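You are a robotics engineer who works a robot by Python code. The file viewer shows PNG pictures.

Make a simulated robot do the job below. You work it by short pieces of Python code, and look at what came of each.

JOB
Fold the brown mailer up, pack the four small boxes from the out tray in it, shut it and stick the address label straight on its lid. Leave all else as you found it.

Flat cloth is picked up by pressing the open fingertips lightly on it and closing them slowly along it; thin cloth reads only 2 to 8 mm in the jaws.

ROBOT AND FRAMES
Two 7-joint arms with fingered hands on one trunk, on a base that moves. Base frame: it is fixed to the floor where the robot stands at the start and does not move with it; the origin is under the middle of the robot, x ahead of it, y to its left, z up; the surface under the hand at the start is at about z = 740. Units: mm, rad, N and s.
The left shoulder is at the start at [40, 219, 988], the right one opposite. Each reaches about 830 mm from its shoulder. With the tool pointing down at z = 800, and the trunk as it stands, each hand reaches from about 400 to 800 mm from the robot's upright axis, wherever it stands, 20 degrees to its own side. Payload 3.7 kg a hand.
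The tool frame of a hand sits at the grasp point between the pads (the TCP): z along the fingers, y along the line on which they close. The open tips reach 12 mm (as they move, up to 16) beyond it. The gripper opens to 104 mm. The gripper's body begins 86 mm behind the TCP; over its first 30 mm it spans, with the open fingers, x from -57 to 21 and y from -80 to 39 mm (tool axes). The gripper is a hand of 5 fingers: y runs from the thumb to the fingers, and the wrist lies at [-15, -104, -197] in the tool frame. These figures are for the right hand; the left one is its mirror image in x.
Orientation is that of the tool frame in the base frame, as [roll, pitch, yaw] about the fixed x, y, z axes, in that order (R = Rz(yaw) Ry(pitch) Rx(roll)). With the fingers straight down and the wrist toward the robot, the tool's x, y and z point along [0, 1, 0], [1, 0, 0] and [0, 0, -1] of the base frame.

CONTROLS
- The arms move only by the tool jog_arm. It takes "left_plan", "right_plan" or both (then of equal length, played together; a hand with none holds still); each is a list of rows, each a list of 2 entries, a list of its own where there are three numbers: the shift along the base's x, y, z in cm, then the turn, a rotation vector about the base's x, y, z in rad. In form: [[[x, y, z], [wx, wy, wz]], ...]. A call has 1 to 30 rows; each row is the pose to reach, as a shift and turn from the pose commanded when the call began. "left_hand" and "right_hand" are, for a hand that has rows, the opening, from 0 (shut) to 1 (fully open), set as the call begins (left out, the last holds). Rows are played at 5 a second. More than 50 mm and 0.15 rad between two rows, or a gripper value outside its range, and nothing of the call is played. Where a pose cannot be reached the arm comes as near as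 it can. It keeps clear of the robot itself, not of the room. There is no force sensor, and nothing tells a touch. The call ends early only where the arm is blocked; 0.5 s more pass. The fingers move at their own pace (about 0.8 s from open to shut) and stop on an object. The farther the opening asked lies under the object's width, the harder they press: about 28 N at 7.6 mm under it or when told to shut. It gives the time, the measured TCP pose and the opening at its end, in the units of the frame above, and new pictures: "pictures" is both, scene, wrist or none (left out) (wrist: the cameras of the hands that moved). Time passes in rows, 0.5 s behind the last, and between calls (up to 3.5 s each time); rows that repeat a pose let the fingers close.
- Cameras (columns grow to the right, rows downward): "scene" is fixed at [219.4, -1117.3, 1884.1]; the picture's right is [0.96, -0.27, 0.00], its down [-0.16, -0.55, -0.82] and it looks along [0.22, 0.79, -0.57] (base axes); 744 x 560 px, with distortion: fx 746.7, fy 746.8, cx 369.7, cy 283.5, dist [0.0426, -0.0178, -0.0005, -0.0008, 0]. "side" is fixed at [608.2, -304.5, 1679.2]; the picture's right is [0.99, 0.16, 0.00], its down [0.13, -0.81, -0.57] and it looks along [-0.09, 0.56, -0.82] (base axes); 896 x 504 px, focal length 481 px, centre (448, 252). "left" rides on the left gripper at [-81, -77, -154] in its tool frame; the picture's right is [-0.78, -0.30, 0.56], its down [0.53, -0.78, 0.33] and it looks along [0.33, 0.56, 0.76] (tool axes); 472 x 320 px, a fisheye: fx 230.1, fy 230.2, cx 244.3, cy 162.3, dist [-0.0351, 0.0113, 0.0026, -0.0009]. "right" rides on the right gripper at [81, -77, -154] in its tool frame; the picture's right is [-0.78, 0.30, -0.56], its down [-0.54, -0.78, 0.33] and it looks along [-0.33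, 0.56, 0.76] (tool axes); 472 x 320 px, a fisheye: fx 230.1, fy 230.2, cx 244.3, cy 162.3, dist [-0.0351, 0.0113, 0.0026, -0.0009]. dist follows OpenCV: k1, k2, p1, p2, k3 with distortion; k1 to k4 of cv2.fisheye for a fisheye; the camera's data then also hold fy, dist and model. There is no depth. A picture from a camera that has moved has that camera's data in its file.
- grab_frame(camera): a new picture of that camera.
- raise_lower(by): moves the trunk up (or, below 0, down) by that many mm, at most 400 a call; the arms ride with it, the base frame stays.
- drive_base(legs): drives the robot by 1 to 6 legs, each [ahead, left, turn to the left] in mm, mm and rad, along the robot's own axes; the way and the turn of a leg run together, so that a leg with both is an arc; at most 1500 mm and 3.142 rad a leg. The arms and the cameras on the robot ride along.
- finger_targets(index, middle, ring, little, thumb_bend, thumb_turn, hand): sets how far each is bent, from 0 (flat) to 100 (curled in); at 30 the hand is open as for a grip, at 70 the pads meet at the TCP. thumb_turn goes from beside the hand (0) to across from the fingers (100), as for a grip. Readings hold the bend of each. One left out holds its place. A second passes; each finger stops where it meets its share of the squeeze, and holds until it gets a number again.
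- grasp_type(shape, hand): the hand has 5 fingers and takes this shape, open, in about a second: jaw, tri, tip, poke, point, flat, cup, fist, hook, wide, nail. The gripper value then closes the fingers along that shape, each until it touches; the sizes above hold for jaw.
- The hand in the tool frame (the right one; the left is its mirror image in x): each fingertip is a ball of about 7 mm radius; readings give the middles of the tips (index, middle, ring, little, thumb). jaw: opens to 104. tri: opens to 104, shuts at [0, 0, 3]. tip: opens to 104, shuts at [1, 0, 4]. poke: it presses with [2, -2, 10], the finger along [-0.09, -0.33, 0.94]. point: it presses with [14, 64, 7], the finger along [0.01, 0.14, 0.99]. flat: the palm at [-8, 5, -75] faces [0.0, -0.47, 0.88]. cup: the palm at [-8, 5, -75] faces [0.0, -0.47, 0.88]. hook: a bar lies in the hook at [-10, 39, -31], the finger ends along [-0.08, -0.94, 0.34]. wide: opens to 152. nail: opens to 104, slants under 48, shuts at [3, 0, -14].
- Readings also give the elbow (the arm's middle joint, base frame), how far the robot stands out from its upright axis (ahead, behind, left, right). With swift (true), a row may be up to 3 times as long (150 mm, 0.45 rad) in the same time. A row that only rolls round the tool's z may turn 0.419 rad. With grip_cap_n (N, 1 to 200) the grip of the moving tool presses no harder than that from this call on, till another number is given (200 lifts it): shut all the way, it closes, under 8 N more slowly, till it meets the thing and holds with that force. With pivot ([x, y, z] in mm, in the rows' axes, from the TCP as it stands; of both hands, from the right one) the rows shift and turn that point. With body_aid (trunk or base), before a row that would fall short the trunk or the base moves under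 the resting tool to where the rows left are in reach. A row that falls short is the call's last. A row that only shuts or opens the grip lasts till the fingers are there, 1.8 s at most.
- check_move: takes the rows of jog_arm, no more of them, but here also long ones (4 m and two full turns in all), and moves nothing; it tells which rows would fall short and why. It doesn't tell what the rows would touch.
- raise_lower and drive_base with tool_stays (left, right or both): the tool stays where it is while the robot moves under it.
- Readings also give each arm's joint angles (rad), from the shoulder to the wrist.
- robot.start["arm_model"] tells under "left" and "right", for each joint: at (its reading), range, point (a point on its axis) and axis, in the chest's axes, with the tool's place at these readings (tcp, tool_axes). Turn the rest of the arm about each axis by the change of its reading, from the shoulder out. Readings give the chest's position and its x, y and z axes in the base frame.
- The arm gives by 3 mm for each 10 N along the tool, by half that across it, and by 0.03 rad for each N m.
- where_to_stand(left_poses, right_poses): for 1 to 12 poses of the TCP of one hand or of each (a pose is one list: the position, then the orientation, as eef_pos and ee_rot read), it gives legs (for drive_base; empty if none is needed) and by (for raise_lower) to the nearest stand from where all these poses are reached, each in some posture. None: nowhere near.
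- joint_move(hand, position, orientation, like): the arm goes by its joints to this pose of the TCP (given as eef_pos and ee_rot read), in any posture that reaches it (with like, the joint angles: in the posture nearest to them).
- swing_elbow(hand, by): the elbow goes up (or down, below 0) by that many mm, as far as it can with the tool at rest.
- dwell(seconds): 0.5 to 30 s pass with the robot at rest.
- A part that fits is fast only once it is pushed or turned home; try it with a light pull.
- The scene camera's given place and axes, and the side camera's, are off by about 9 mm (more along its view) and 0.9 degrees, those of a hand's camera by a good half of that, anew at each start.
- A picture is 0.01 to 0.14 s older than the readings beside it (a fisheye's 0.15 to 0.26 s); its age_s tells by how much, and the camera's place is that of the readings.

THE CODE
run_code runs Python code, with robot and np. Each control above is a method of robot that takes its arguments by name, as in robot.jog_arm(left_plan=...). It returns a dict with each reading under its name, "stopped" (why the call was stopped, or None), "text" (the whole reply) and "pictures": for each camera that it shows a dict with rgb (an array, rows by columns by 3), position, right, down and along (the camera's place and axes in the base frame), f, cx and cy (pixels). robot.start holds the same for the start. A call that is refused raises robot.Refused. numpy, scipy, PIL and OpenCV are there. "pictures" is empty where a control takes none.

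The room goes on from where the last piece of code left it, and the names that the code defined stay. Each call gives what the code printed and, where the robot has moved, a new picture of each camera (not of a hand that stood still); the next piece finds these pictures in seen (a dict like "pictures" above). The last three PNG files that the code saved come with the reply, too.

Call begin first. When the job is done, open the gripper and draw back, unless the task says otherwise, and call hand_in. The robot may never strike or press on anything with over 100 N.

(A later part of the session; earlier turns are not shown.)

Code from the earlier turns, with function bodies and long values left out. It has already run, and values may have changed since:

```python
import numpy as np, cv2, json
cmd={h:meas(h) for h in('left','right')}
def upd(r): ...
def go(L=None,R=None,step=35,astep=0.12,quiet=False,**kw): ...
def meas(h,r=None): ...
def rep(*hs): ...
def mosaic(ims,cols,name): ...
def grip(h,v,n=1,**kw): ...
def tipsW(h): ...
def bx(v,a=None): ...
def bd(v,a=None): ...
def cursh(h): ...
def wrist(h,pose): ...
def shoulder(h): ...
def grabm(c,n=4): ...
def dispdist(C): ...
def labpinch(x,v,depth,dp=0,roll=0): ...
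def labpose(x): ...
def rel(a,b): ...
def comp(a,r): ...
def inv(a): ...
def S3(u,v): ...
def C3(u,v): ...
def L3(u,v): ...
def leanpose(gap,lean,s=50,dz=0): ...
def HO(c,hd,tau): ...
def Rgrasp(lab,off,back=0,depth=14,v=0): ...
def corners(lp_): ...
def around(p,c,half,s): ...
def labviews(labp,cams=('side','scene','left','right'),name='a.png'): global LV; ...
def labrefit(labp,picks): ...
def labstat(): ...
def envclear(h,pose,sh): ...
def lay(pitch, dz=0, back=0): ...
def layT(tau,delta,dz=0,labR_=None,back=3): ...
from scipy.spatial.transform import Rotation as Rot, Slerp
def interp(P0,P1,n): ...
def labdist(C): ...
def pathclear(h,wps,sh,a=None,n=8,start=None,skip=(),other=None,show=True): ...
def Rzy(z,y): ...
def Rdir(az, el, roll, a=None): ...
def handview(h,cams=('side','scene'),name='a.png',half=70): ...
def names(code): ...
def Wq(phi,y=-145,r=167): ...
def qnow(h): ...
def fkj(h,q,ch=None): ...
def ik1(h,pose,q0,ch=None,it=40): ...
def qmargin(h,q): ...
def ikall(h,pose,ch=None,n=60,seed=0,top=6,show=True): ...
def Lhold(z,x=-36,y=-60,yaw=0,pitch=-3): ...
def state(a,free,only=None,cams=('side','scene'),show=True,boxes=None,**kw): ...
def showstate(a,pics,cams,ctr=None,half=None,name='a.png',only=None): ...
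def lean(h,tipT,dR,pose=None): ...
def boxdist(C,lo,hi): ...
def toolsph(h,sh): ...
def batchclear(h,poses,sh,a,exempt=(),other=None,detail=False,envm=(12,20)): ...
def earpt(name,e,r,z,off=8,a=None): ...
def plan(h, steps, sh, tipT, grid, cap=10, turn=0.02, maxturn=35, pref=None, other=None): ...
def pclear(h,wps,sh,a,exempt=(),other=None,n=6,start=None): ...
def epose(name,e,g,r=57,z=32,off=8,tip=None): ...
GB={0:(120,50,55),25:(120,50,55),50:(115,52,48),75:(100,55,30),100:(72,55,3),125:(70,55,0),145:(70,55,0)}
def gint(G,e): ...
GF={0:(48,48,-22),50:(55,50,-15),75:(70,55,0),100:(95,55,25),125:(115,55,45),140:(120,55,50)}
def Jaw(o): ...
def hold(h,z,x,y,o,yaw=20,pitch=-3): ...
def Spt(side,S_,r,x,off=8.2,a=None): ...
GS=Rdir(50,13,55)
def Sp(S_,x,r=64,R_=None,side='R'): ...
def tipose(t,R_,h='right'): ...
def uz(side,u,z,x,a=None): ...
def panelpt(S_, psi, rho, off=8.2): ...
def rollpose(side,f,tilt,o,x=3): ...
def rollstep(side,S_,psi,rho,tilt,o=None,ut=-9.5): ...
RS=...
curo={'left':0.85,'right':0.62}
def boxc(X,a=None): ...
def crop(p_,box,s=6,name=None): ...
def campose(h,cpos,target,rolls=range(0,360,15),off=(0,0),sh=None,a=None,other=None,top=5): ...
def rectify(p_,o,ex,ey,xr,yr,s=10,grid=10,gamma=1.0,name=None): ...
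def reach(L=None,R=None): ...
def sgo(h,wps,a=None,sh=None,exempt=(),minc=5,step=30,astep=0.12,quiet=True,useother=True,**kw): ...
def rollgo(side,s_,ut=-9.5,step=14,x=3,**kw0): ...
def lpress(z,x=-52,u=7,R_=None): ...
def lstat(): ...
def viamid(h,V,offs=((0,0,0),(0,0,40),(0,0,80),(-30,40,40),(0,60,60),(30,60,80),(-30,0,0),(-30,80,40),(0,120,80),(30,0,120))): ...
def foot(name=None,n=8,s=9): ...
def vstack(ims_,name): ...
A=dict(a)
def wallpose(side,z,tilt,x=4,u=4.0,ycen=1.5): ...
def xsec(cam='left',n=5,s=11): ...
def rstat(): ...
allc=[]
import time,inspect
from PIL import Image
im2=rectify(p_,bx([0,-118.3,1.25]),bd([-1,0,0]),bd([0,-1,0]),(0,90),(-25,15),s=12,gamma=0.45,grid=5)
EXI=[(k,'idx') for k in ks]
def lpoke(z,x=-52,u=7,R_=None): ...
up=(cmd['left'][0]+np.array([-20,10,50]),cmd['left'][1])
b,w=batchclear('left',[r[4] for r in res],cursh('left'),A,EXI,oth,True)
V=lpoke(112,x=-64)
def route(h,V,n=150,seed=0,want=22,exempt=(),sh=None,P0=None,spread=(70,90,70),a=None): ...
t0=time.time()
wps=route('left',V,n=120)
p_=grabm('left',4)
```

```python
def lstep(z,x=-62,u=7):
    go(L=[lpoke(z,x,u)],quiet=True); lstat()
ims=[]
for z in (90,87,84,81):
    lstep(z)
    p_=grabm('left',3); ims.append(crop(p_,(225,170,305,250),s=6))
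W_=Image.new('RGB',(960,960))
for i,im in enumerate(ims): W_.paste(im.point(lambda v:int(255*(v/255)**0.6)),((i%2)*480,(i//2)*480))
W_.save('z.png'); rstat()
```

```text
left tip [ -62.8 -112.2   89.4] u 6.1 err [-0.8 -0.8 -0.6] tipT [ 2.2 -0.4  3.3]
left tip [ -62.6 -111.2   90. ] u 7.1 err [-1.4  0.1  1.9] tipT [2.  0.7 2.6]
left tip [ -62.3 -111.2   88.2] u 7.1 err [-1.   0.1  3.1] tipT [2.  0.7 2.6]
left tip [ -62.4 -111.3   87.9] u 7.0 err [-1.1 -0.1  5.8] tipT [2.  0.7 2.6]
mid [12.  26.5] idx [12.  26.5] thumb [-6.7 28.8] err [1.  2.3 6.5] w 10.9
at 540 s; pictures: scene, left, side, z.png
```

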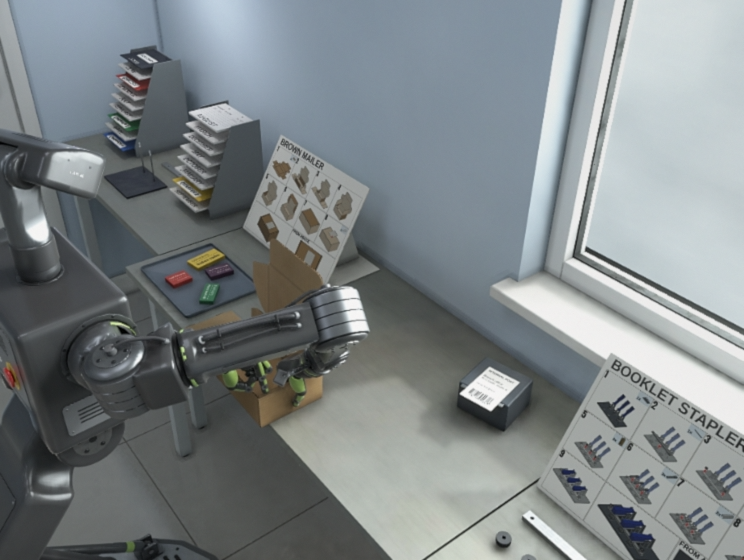

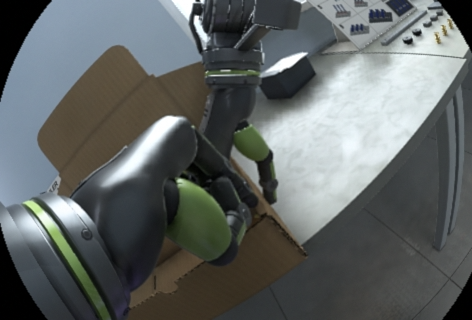

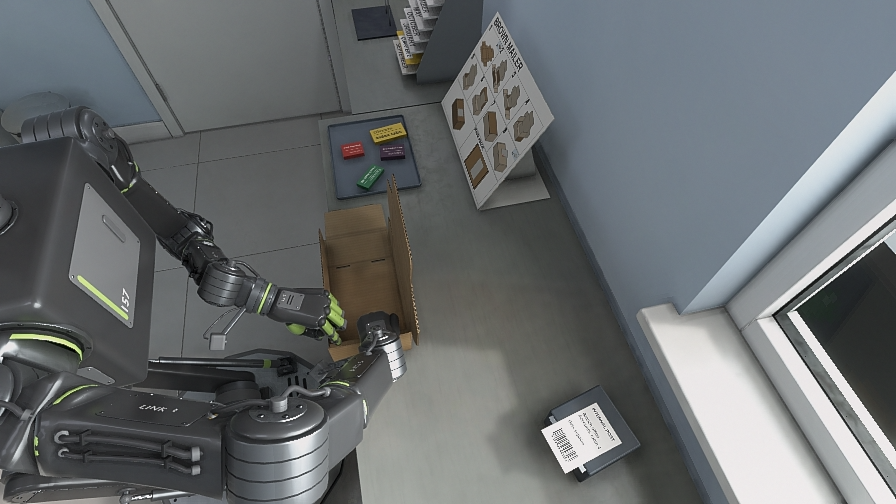

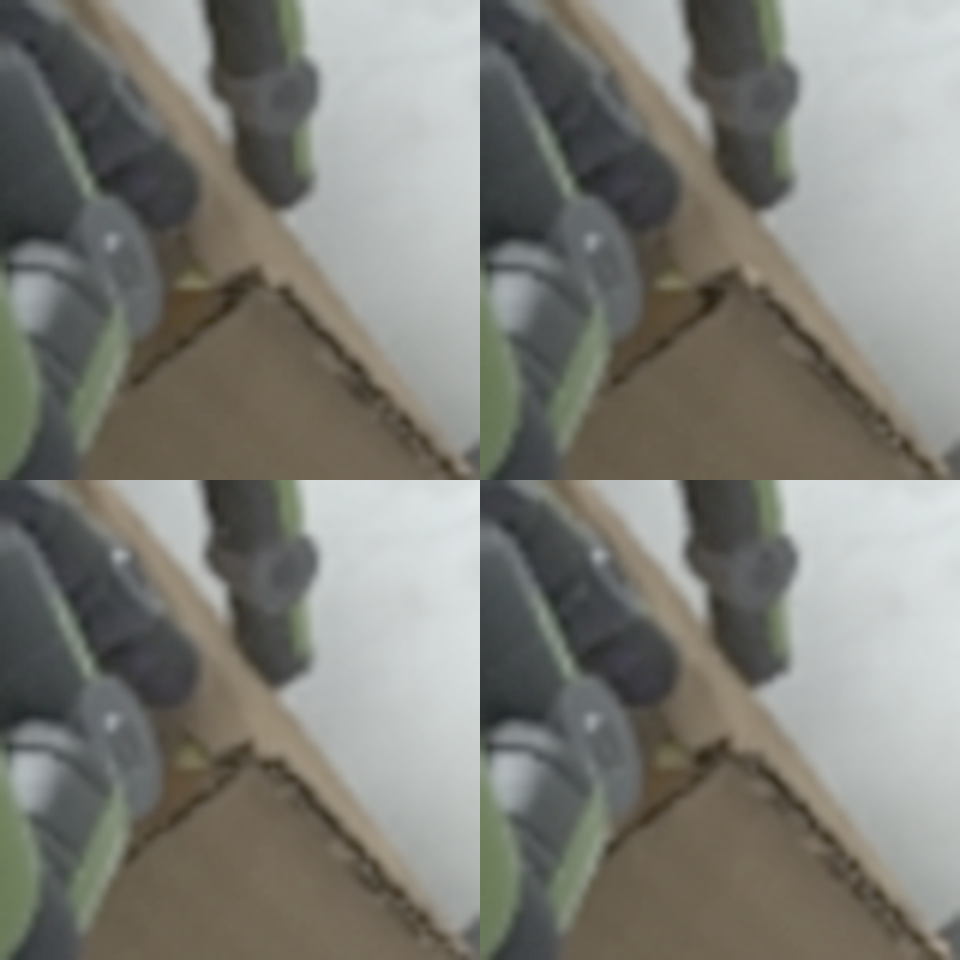

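```python
ims=[]
for z in (78.5,76,74,72):
    lstep(z)
    t=boxc(tipsW('left')[0])
    p_=grabm('left',3); ims.append(crop(p_,(225,170,305,250),s=6).point(lambda v:int(255*(v/255)**0.6)))
    if abs(118.3+t[1]-7)>2.5 or abs(t[0]+62.4)>5: print('slip'); break
mosaic(ims,2,'z.png'); rstat()
```

```text
left tip [ -61.5 -112.9   87.6] u 5.4 err [-0.5  0.   8.4] tipT [3.4 1.2 3.4]
left tip [ -61.2 -112.3   88.3] u 6.0 err [-0.8 -0.4 10.7] tipT [2.3 1.8 2.7]
left tip [ -61.6 -111.2   89.2] u 7.1 err [-0.5 -0.3 14.5] tipT [1.5 0.4 2.9]
left tip [ -61.4 -115.4   88.7] u 2.9 err [ 1.8  1.2 15.5] tipT [7.7 0.5 2.9]
slip
mid [11.  24.9] idx [11.  24.7] thumb [-8.2 27.3] err [0.8 0.8 5. ] w 11.7
at 543 s; pictures: scene, left, side, z.png
```

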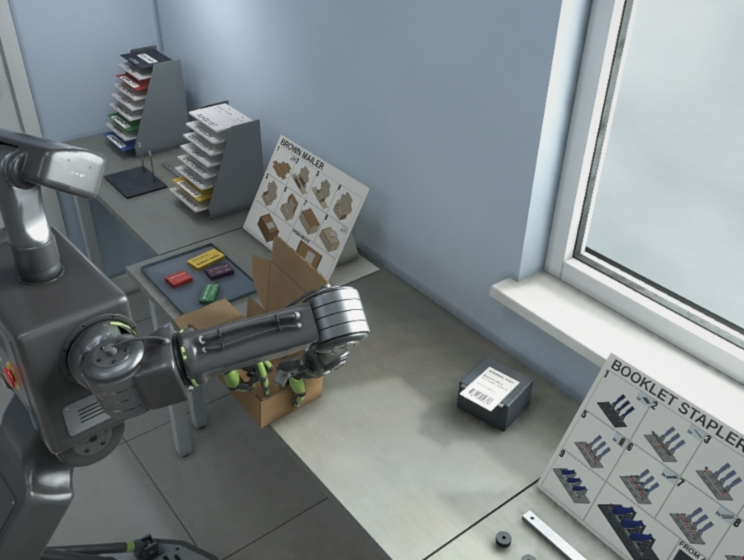

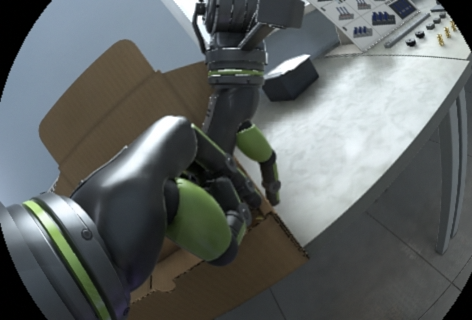

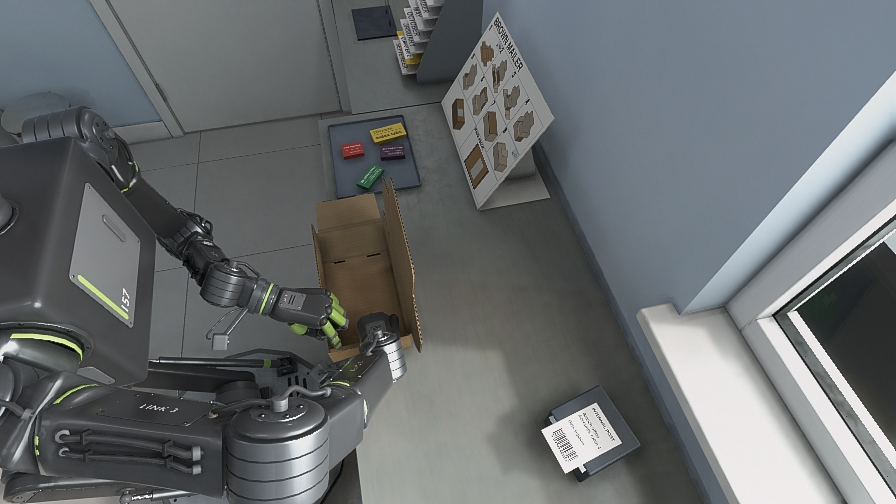

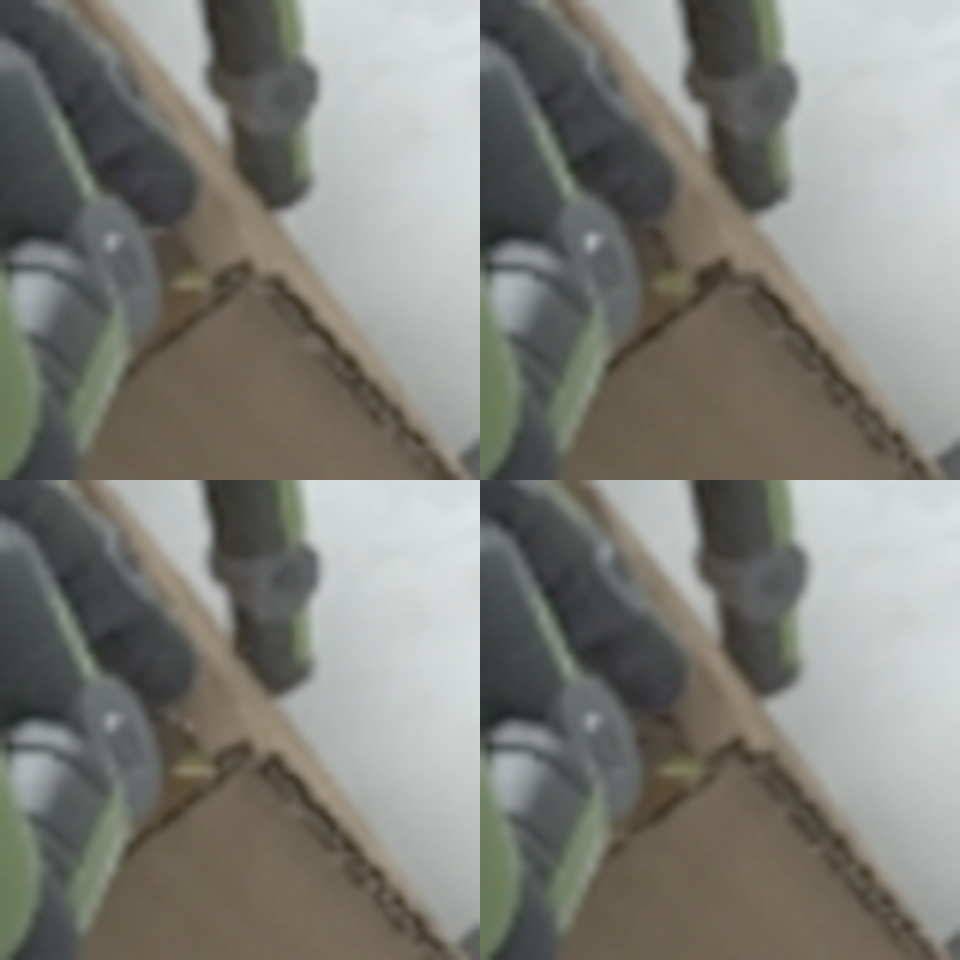

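```python
lstep(78,u=7.5); lstep(81,u=7.5); rstat()
a_,pics=state(A,['x','y','yaw'],cams=('side','scene'))
print(a_)
```

```text
left tip [ -62.6 -113.8   86.9] u 4.5 err [ 1.3 -2.   8.1] tipT [ 3.8 -1.4  2. ]
left tip [ -62.6 -113.8   87.2] u 4.5 err [ 1.3 -2.1  5.4] tipT [ 3.8 -1.4  2. ]
mid [14.  25.1] idx [13.4 24.2] thumb [-5.8 26.8] err [-0.2  3.2  4.5] w 12.4
{'x': -40.0, 'y': 3.6, 'yaw': 1.5} n [486, 330] med 0.4
{'x': np.float64(-40.04289484594697), 'y': np.float64(3.5596984747184437), 'yaw': np.float64(1.4954665497864357), 'F': 91, 'B': np.float64(85.51007632483726), 'lid': 1.0, 'WR': 0, 'BER': np.float64(91.97830847415605), 'FER': 90, 'SR': 91, 'PR': 72, 'IR': 108}
at 545 s; pictures: scene, side, a.png
```

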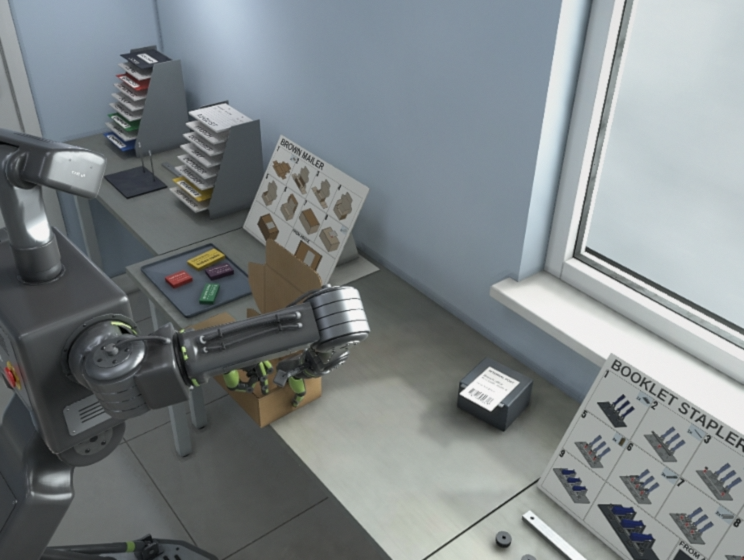

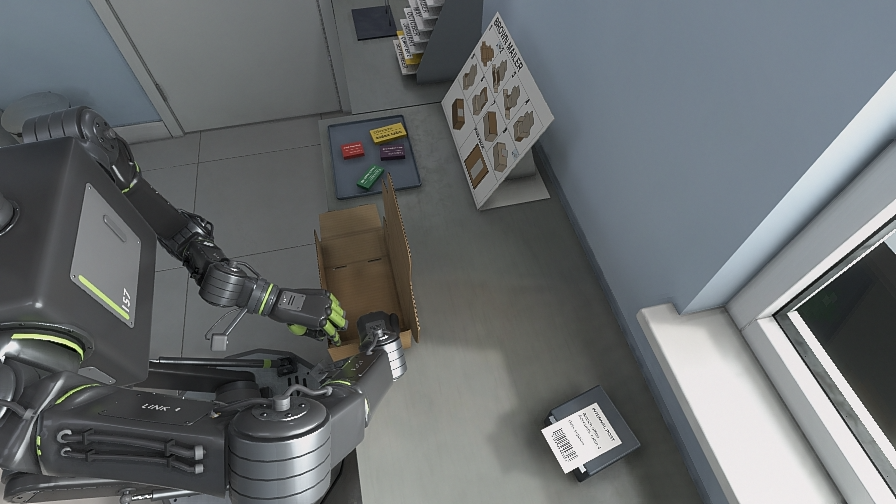

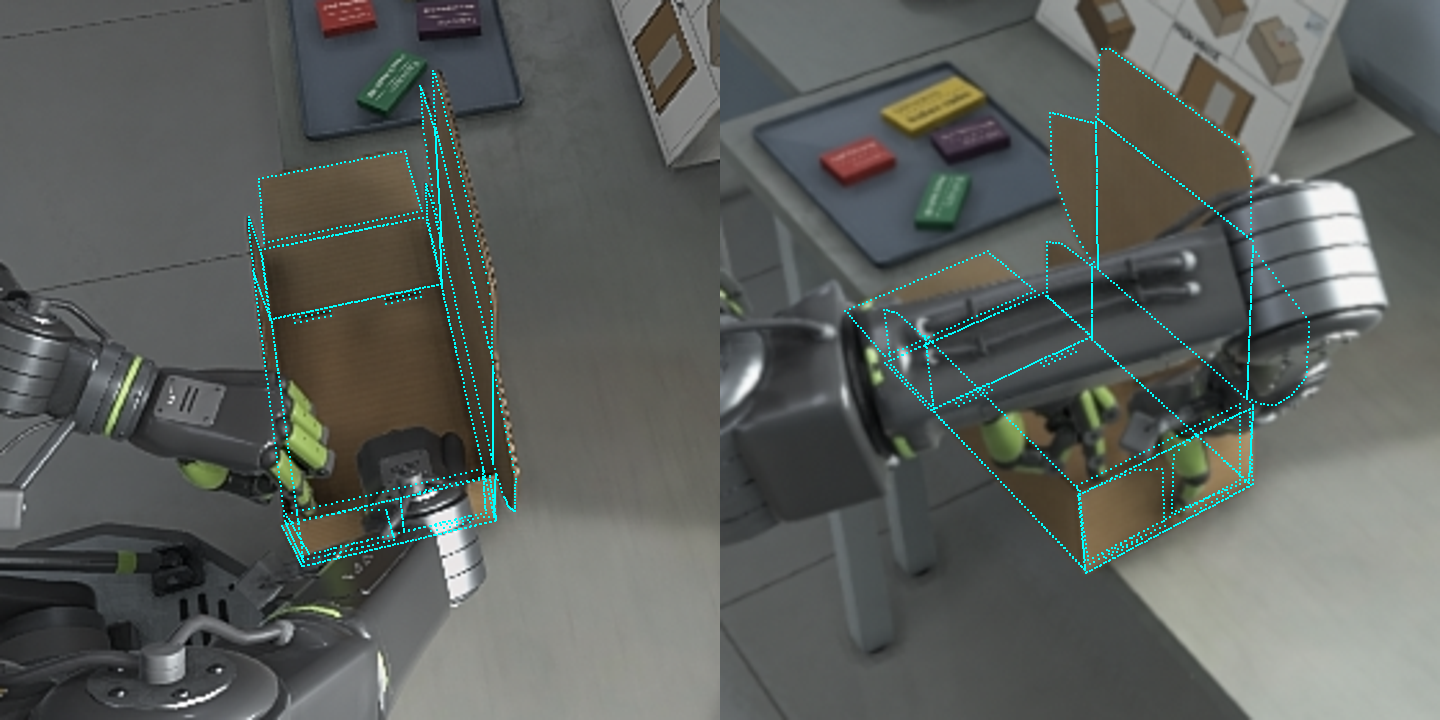

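```python
lstep(86,u=6); lstep(92,u=6); lstep(112,x=-64); rstat()
VST=allc[5][0]
wps=route('left',VST,n=120); sgo('left',wps,minc=5)
def footz(n=10):
    p_=grabm('left',n)
    return rectify(p_,bx([0,-118.3,1.25]),bd([-1,0,0]),bd([0,-1,0]),(0,90),(-25,5),s=12,gamma=0.45,grid=5)
f1=footz(16); vstack([im2,f1],'t.png')
```

```text
left tip [ -70.7 -111.1   88.3] u 7.2 err [ 1.  -0.4  1.9] tipT [ 4.2 -8.9 -1.3]
left tip [ -68.7 -111.4   91. ] u 6.9 err [-0.9 -0.1 -1.2] tipT [ 3.3 -5.5  0.6]
left tip [ -64.6 -111.5  112.5] u 6.8 err [-0.8 -0.7 -0.3] tipT [1.7 0.  2.5]
mid [14. 25.] idx [13.3 24.1] thumb [-5.8 26.7] err [-0.1  3.2  4.4] w 11.4
route clear 4 other-lit1
Traceback (most recent call last):
  File "code169", line 4, in <module>
    wps=route('left',VST,n=120); sgo('left',wps,minc=5)
                                 ~~~^^^^^^^^^^^^^^^^^^^
  File "code136", line 19, in sgo
    if worst[0]<minc: raise RuntimeError('clearance %.0f %s'%worst)
                      ^^^^^^^^^^^^^^^^^^^^^^^^^^^^^^^^^^^^^^^^^^^^^
RuntimeError: clearance 4 wp2 other-lit1
at 547 s; pictures: scene, left, side
```

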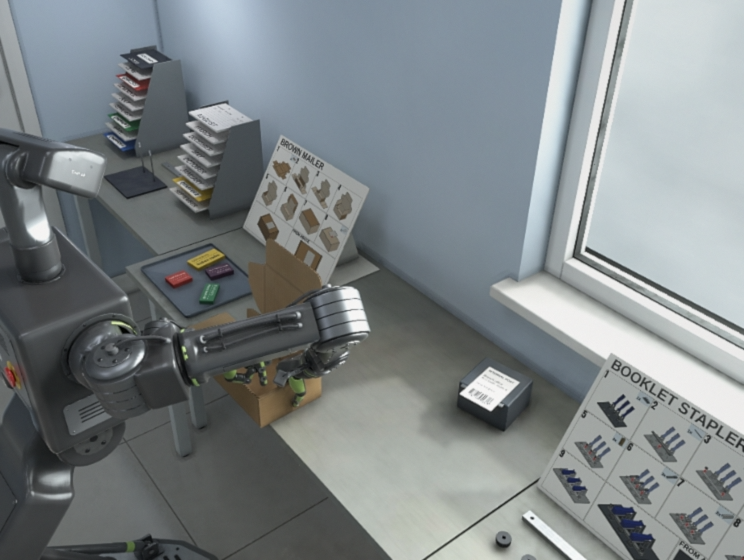

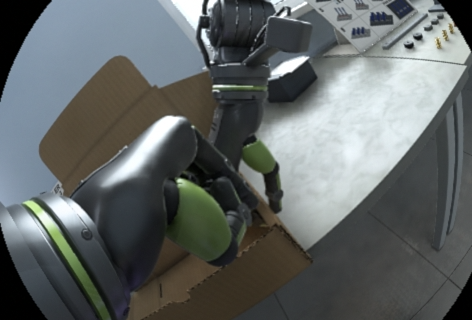

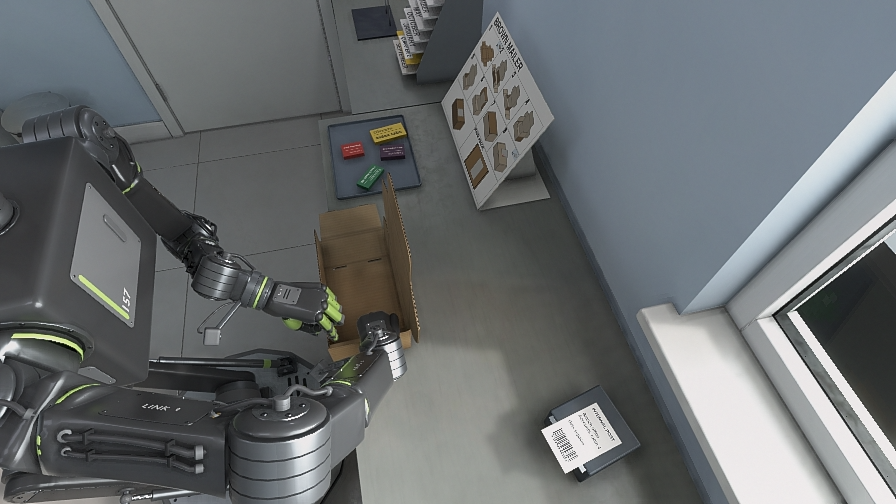

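```python
def footz(n=10,side='R'):
    p_=grabm('left' if side=='R' else 'right',n); sg=-1 if side=='R' else 1
    return rectify(p_,bx([0,sg*118.3,1.25]),bd([-1,0,0]),bd([0,sg,0]),(0,90),(-25,5),s=12,gamma=0.45,grid=5)
V2=(VST[0]+np.array([-6,12,0]),VST[1])
wps=route('left',V2,n=400,seed=1); sgo('left',wps,minc=5)
f1=footz(16); vstack([im2,f1],'t.png')
```

```text
route clear 11 torso-cam
left moved; least clearance 11 wp0 torso-cam; err 1.1
at 553 s; pictures: scene, left, side, t.png
```

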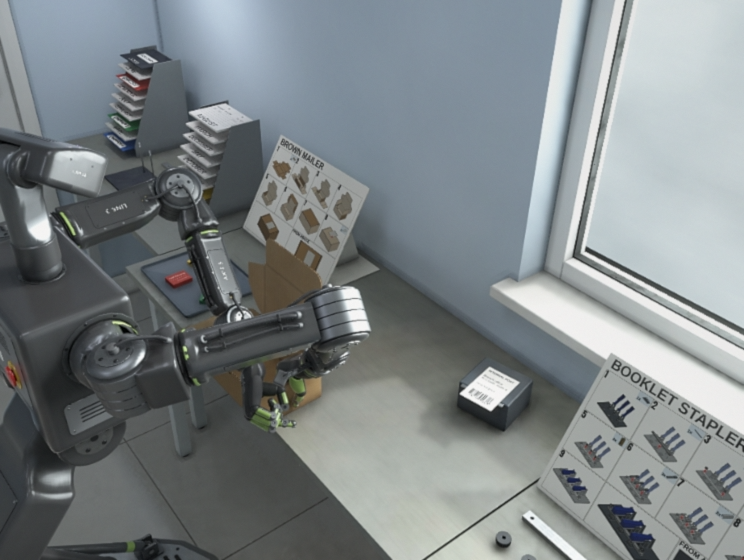

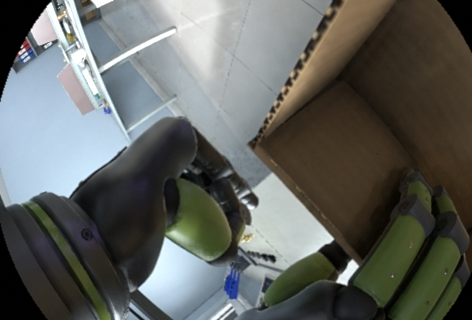

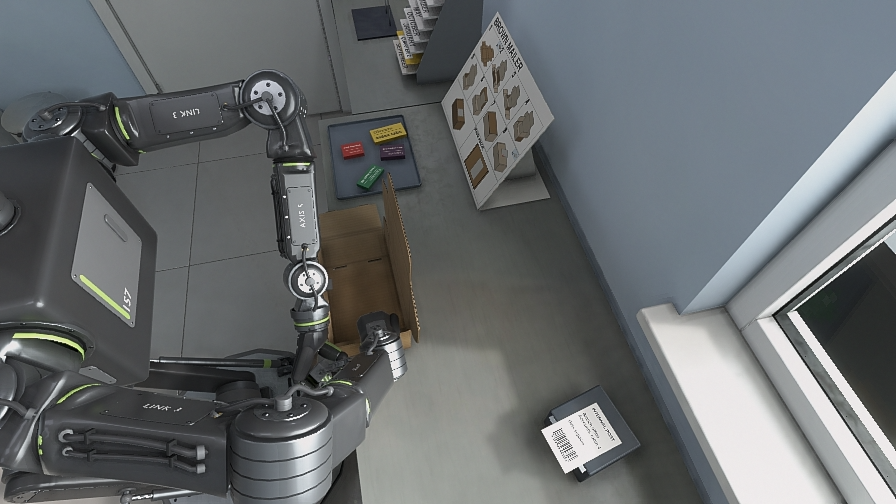

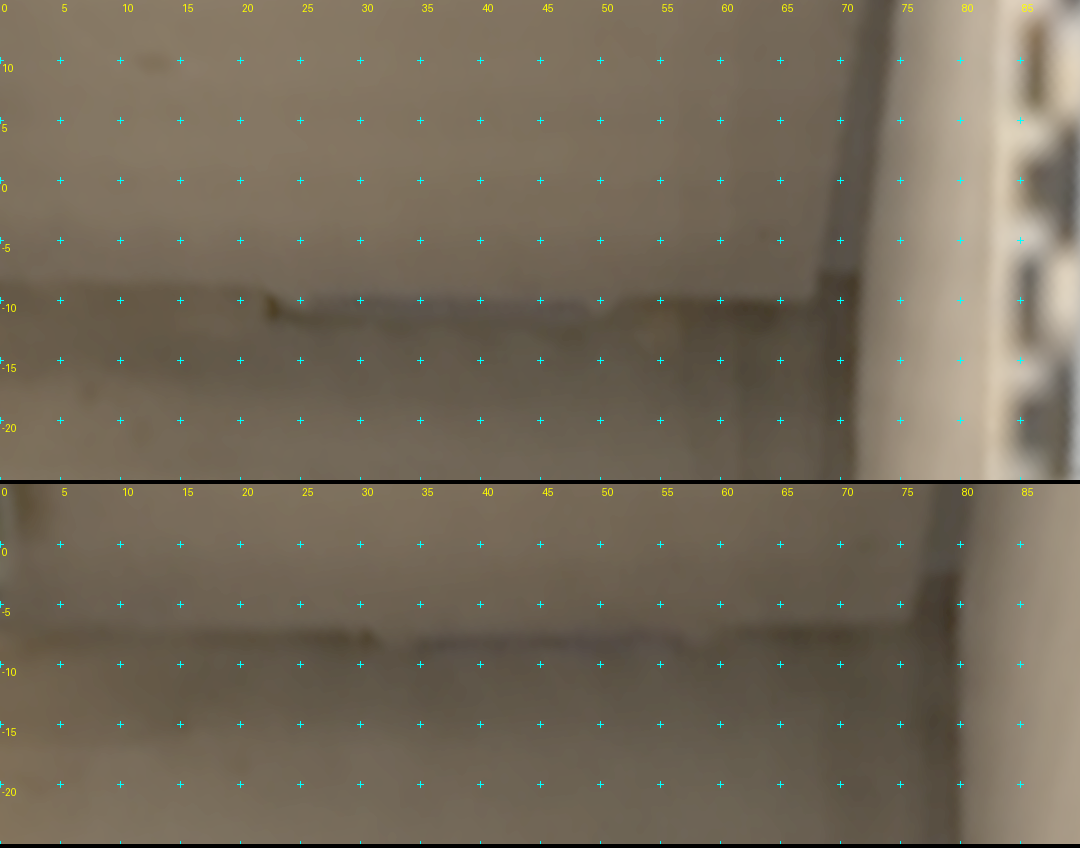

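```python
ims=[f1]
for c_ in (9,5,2):
    grip('right',0,n=3,grip_cap_n=c_); rstat(); ims.append(footz(8))
vstack(ims,'t.png')
```

```text
mid [12.7 22.9] idx [14.  23.7] thumb [-6.8 25.9] err [1.1 2.5 3.6] w 12.9
mid [14.6 22.3] idx [15. 22.] thumb [-5.8 23.4] err [-0.1  3.6  1.9] w 11.8
mid [14.  17.1] idx [14.8 18. ] thumb [-8.5 18.5] err [ 0.8  2.6 -1.7] w 10.8
at 556 s; pictures: scene, right, side, t.png
```

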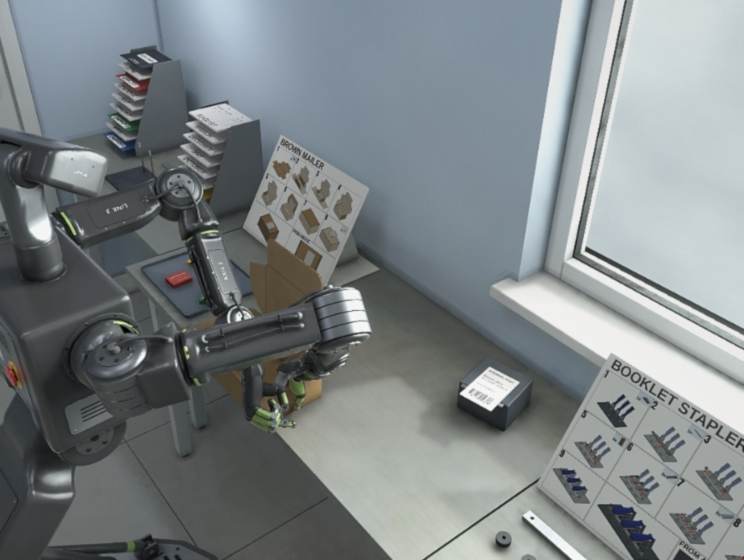

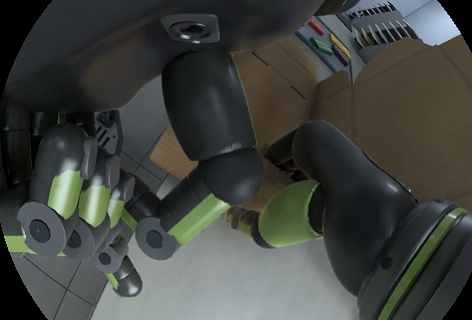

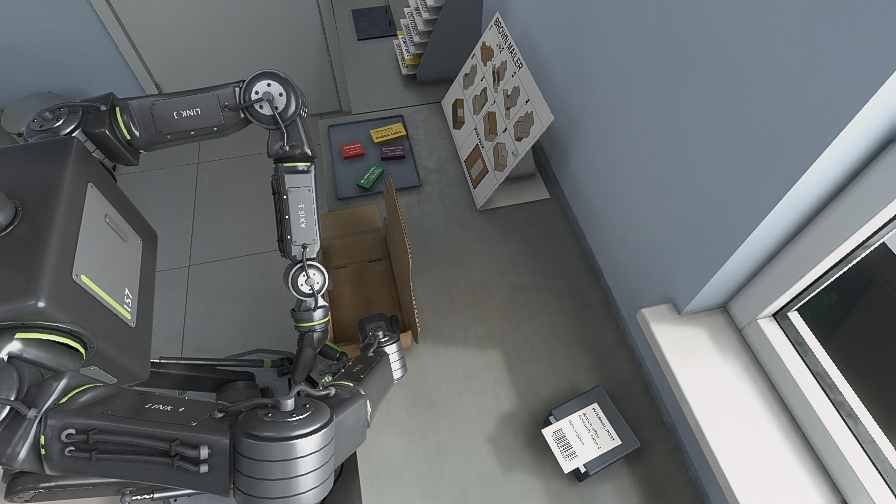

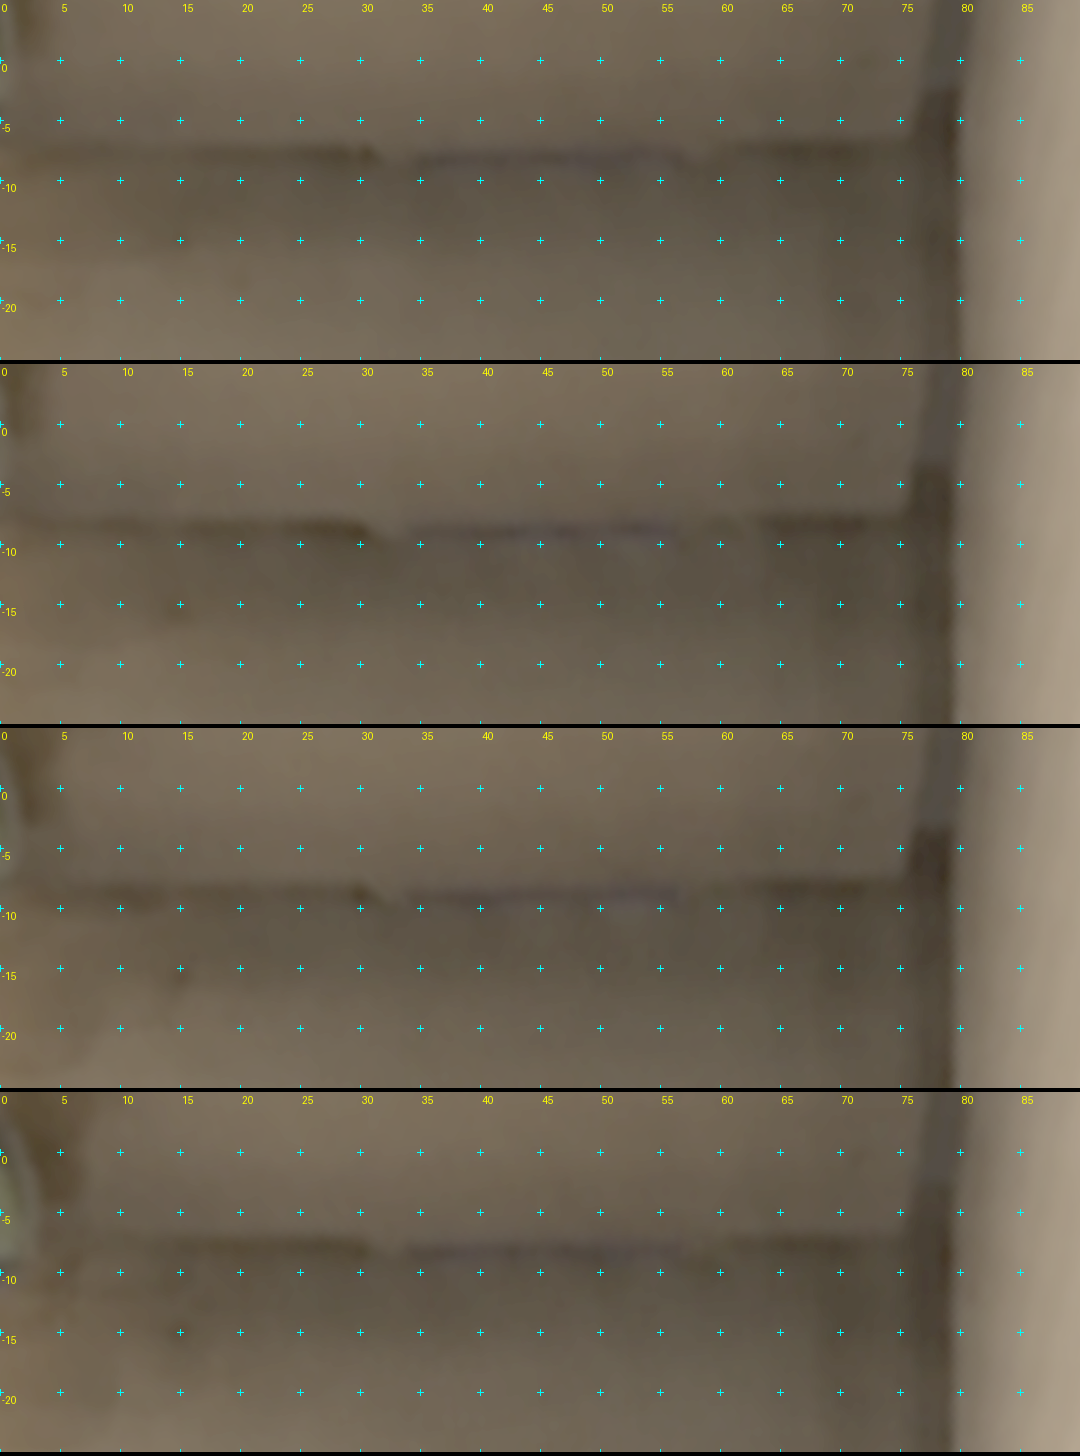

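```python
ims=[ims[-1]]
grip('right',0.16,n=4,grip_cap_n=200); rstat(); ims.append(footz(8))
grip('right',0.3,n=4); rstat(); ims.append(footz(8))
upd(robot.dwell(seconds=2)); ims.append(footz(8))
vstack(ims,'t.png')
```

```text
mid [16.  17.7] idx [14.1 17.7] thumb [-16.1  17.5] err [ 0.6  1.1 -1.7] w 16.5
mid [23.6 17.5] idx [22.2 17.2] thumb [-24.5  19. ] err [ 0.6  1.1 -1.7] w 30.8
at 561 s; pictures: scene, right, side, t.png
```

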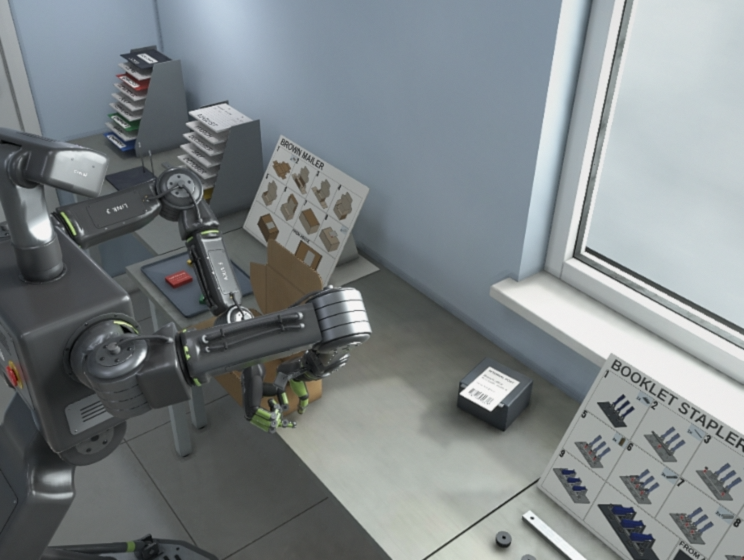

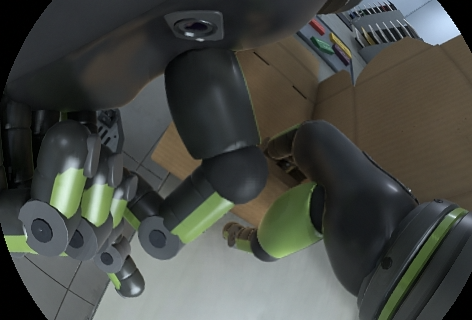

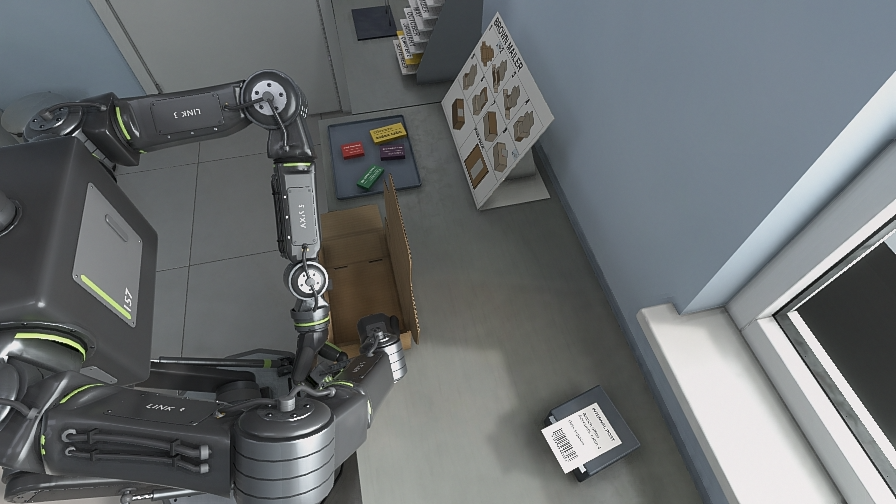

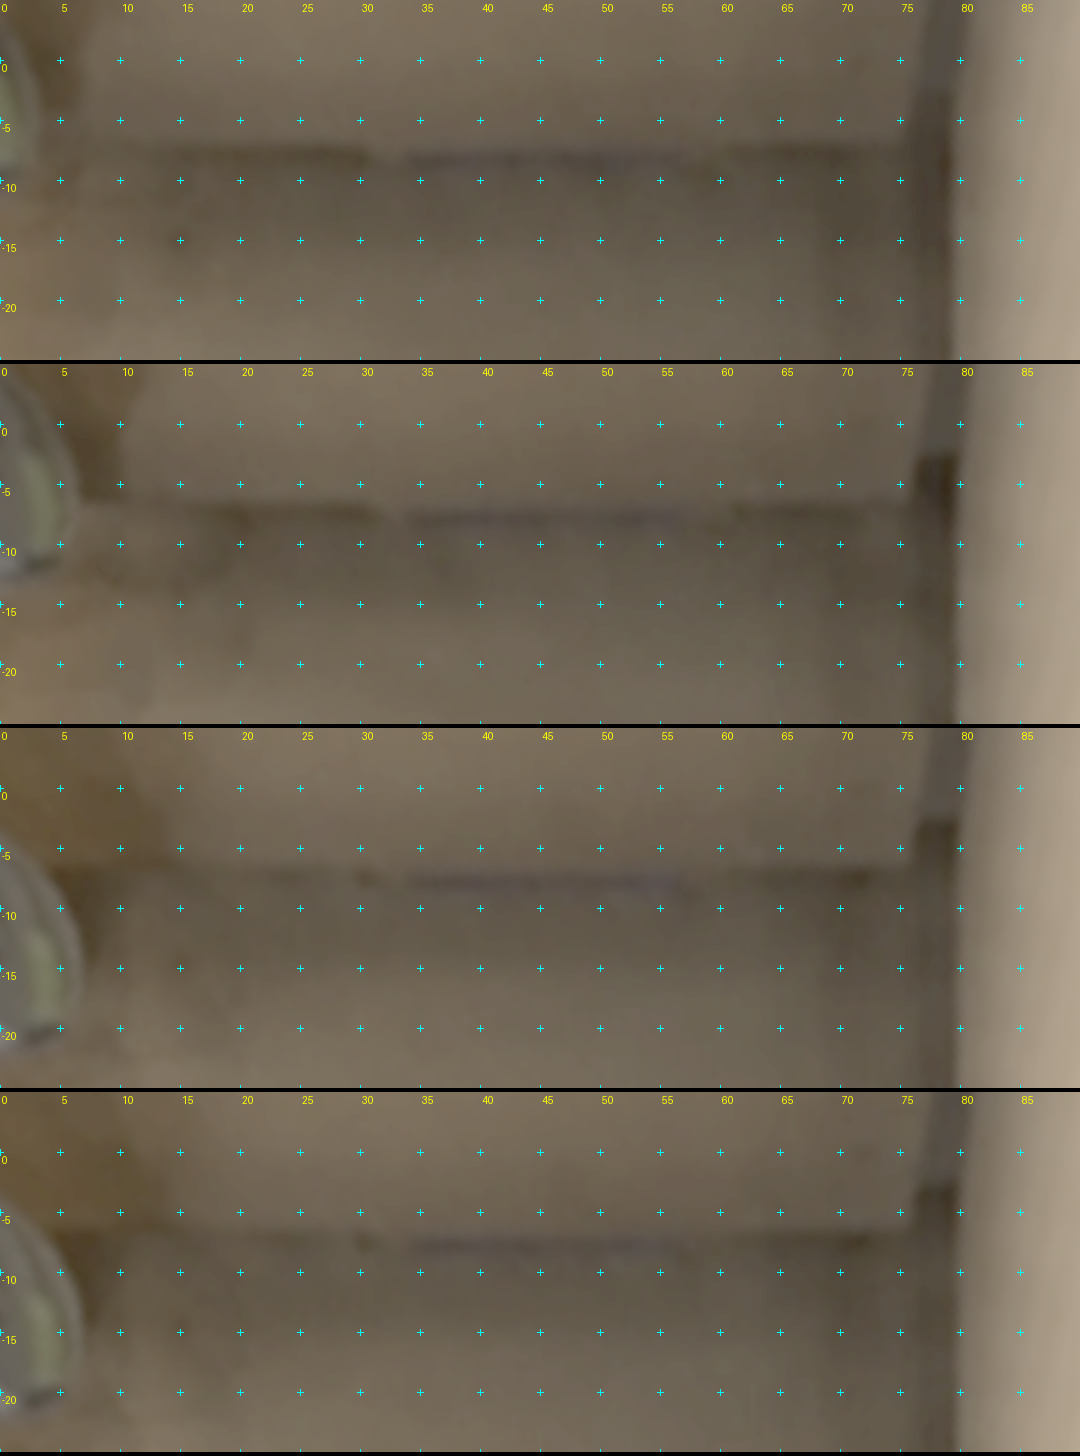

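```python
A.update(x=-40,y=3.6,yaw=1.5,SR=90,PR=86,IR=94)
curo['right']=0.3
VL=(np.array([-130.,110,960]),Rdir(-45,45,0))
wps=route('left',VL,n=200,seed=1); sgo('left',wps,minc=5)
EXW=[(k,'*') for k in ('SR','PR','IR','FER','BER')]
up=(cmd['right'][0]+np.array([0,0,105.]),cmd['right'][1])
print(reach(R=[up]))
b,w=batchclear('right',interp(cmd['right'],up,10),cursh('right'),A,(),None,True); print(b.round(),w)
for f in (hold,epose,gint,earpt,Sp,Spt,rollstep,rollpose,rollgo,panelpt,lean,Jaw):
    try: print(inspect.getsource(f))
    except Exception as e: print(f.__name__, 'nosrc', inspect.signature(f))
print(GB,GF,RS,GS)
```

```text
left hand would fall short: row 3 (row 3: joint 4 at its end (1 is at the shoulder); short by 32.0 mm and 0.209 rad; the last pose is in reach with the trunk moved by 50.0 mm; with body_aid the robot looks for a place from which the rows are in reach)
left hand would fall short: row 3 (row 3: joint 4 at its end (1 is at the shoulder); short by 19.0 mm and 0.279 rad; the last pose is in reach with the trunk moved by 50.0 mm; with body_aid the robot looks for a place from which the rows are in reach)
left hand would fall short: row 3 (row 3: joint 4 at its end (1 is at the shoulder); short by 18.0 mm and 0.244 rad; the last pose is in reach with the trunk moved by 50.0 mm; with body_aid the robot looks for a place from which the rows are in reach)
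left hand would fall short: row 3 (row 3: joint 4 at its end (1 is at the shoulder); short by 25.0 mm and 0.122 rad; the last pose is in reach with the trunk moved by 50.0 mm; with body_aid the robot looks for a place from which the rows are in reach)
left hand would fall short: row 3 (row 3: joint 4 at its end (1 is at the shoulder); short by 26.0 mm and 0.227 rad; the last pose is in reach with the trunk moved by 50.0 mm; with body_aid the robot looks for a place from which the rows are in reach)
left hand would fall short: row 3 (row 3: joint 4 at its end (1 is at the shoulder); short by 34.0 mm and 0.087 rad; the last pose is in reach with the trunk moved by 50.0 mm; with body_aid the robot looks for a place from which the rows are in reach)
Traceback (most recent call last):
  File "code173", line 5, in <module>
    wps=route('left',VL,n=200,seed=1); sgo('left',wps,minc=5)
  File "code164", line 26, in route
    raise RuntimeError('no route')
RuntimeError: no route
at 561 s; pictures: scene, side
```

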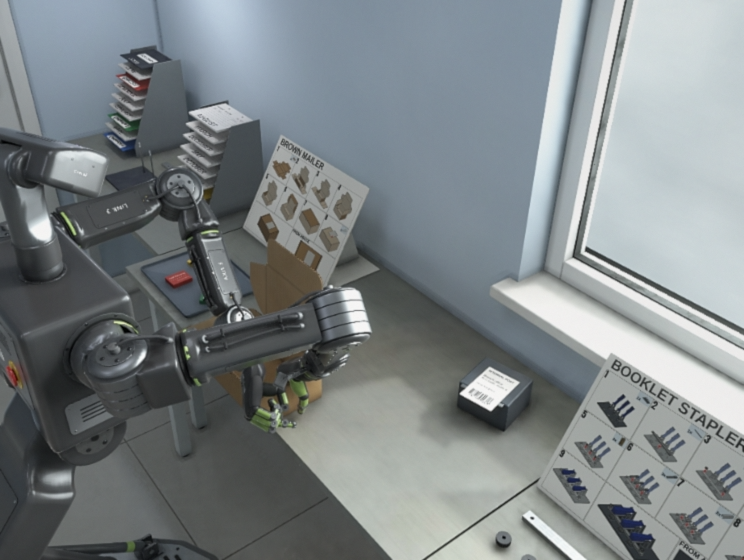

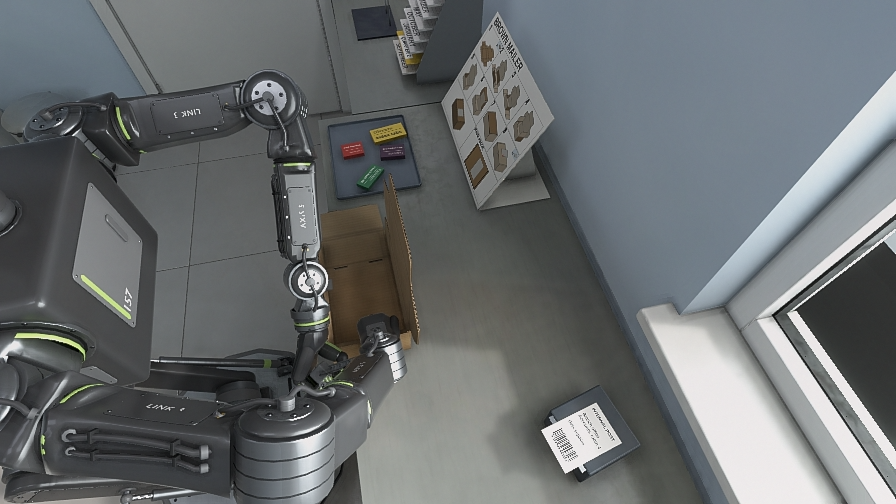

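```python
VL=(np.array([-70.,20,930]),Rdir(-55,50,0))
print(np.linalg.norm(wrist('left',VL)-shoulder('left')))
wps=route('left',VL,n=200,seed=1); sgo('left',wps,minc=5)
print(GB,GF,RS,GS)
```

```text
276.7934629210706
route clear 9 other-idx3
left moved; least clearance 13 wp0 other-lit1; err 2.6
{0: (120, 50, 55), 25: (120, 50, 55), 50: (115, 52, 48), 75: (100, 55, 30), 100: (72, 55, 3), 125: (70, 55, 0), 145: (70, 55, 0)} {0: (48, 48, -22), 50: (55, 50, -15), 75: (70, 55, 0), 100: (95, 55, 25), 125: (115, 55, 45), 140: (120, 55, 50)} [(52, 0, 42, 50, 0.62), (65, 3, 42, 50, 0.62), (78, 5, 42, 50, 0.62), (90, 6, 42, 50, 0.62), (90, 25, 42, 50, 0.62), (90, 45, 43, 48, 0.62), (90, 62, 43, 45, 0.6), (90, 76, 44, 42, None), (90, 90, 44, 36, None), (90, 105, 44, 27, None), (90, 120, 44, 17, None), (90, 135, 44, 8, None), (90, 150, 44, 2, None), (90, 165, 45, 0, None), (90, 180, 46, 0, None)] [[-0.34  0.72  0.6 ]
 [ 0.5  -0.4   0.77]
 [ 0.8   0.56 -0.22]]
at 565 s; pictures: scene, left, side
```

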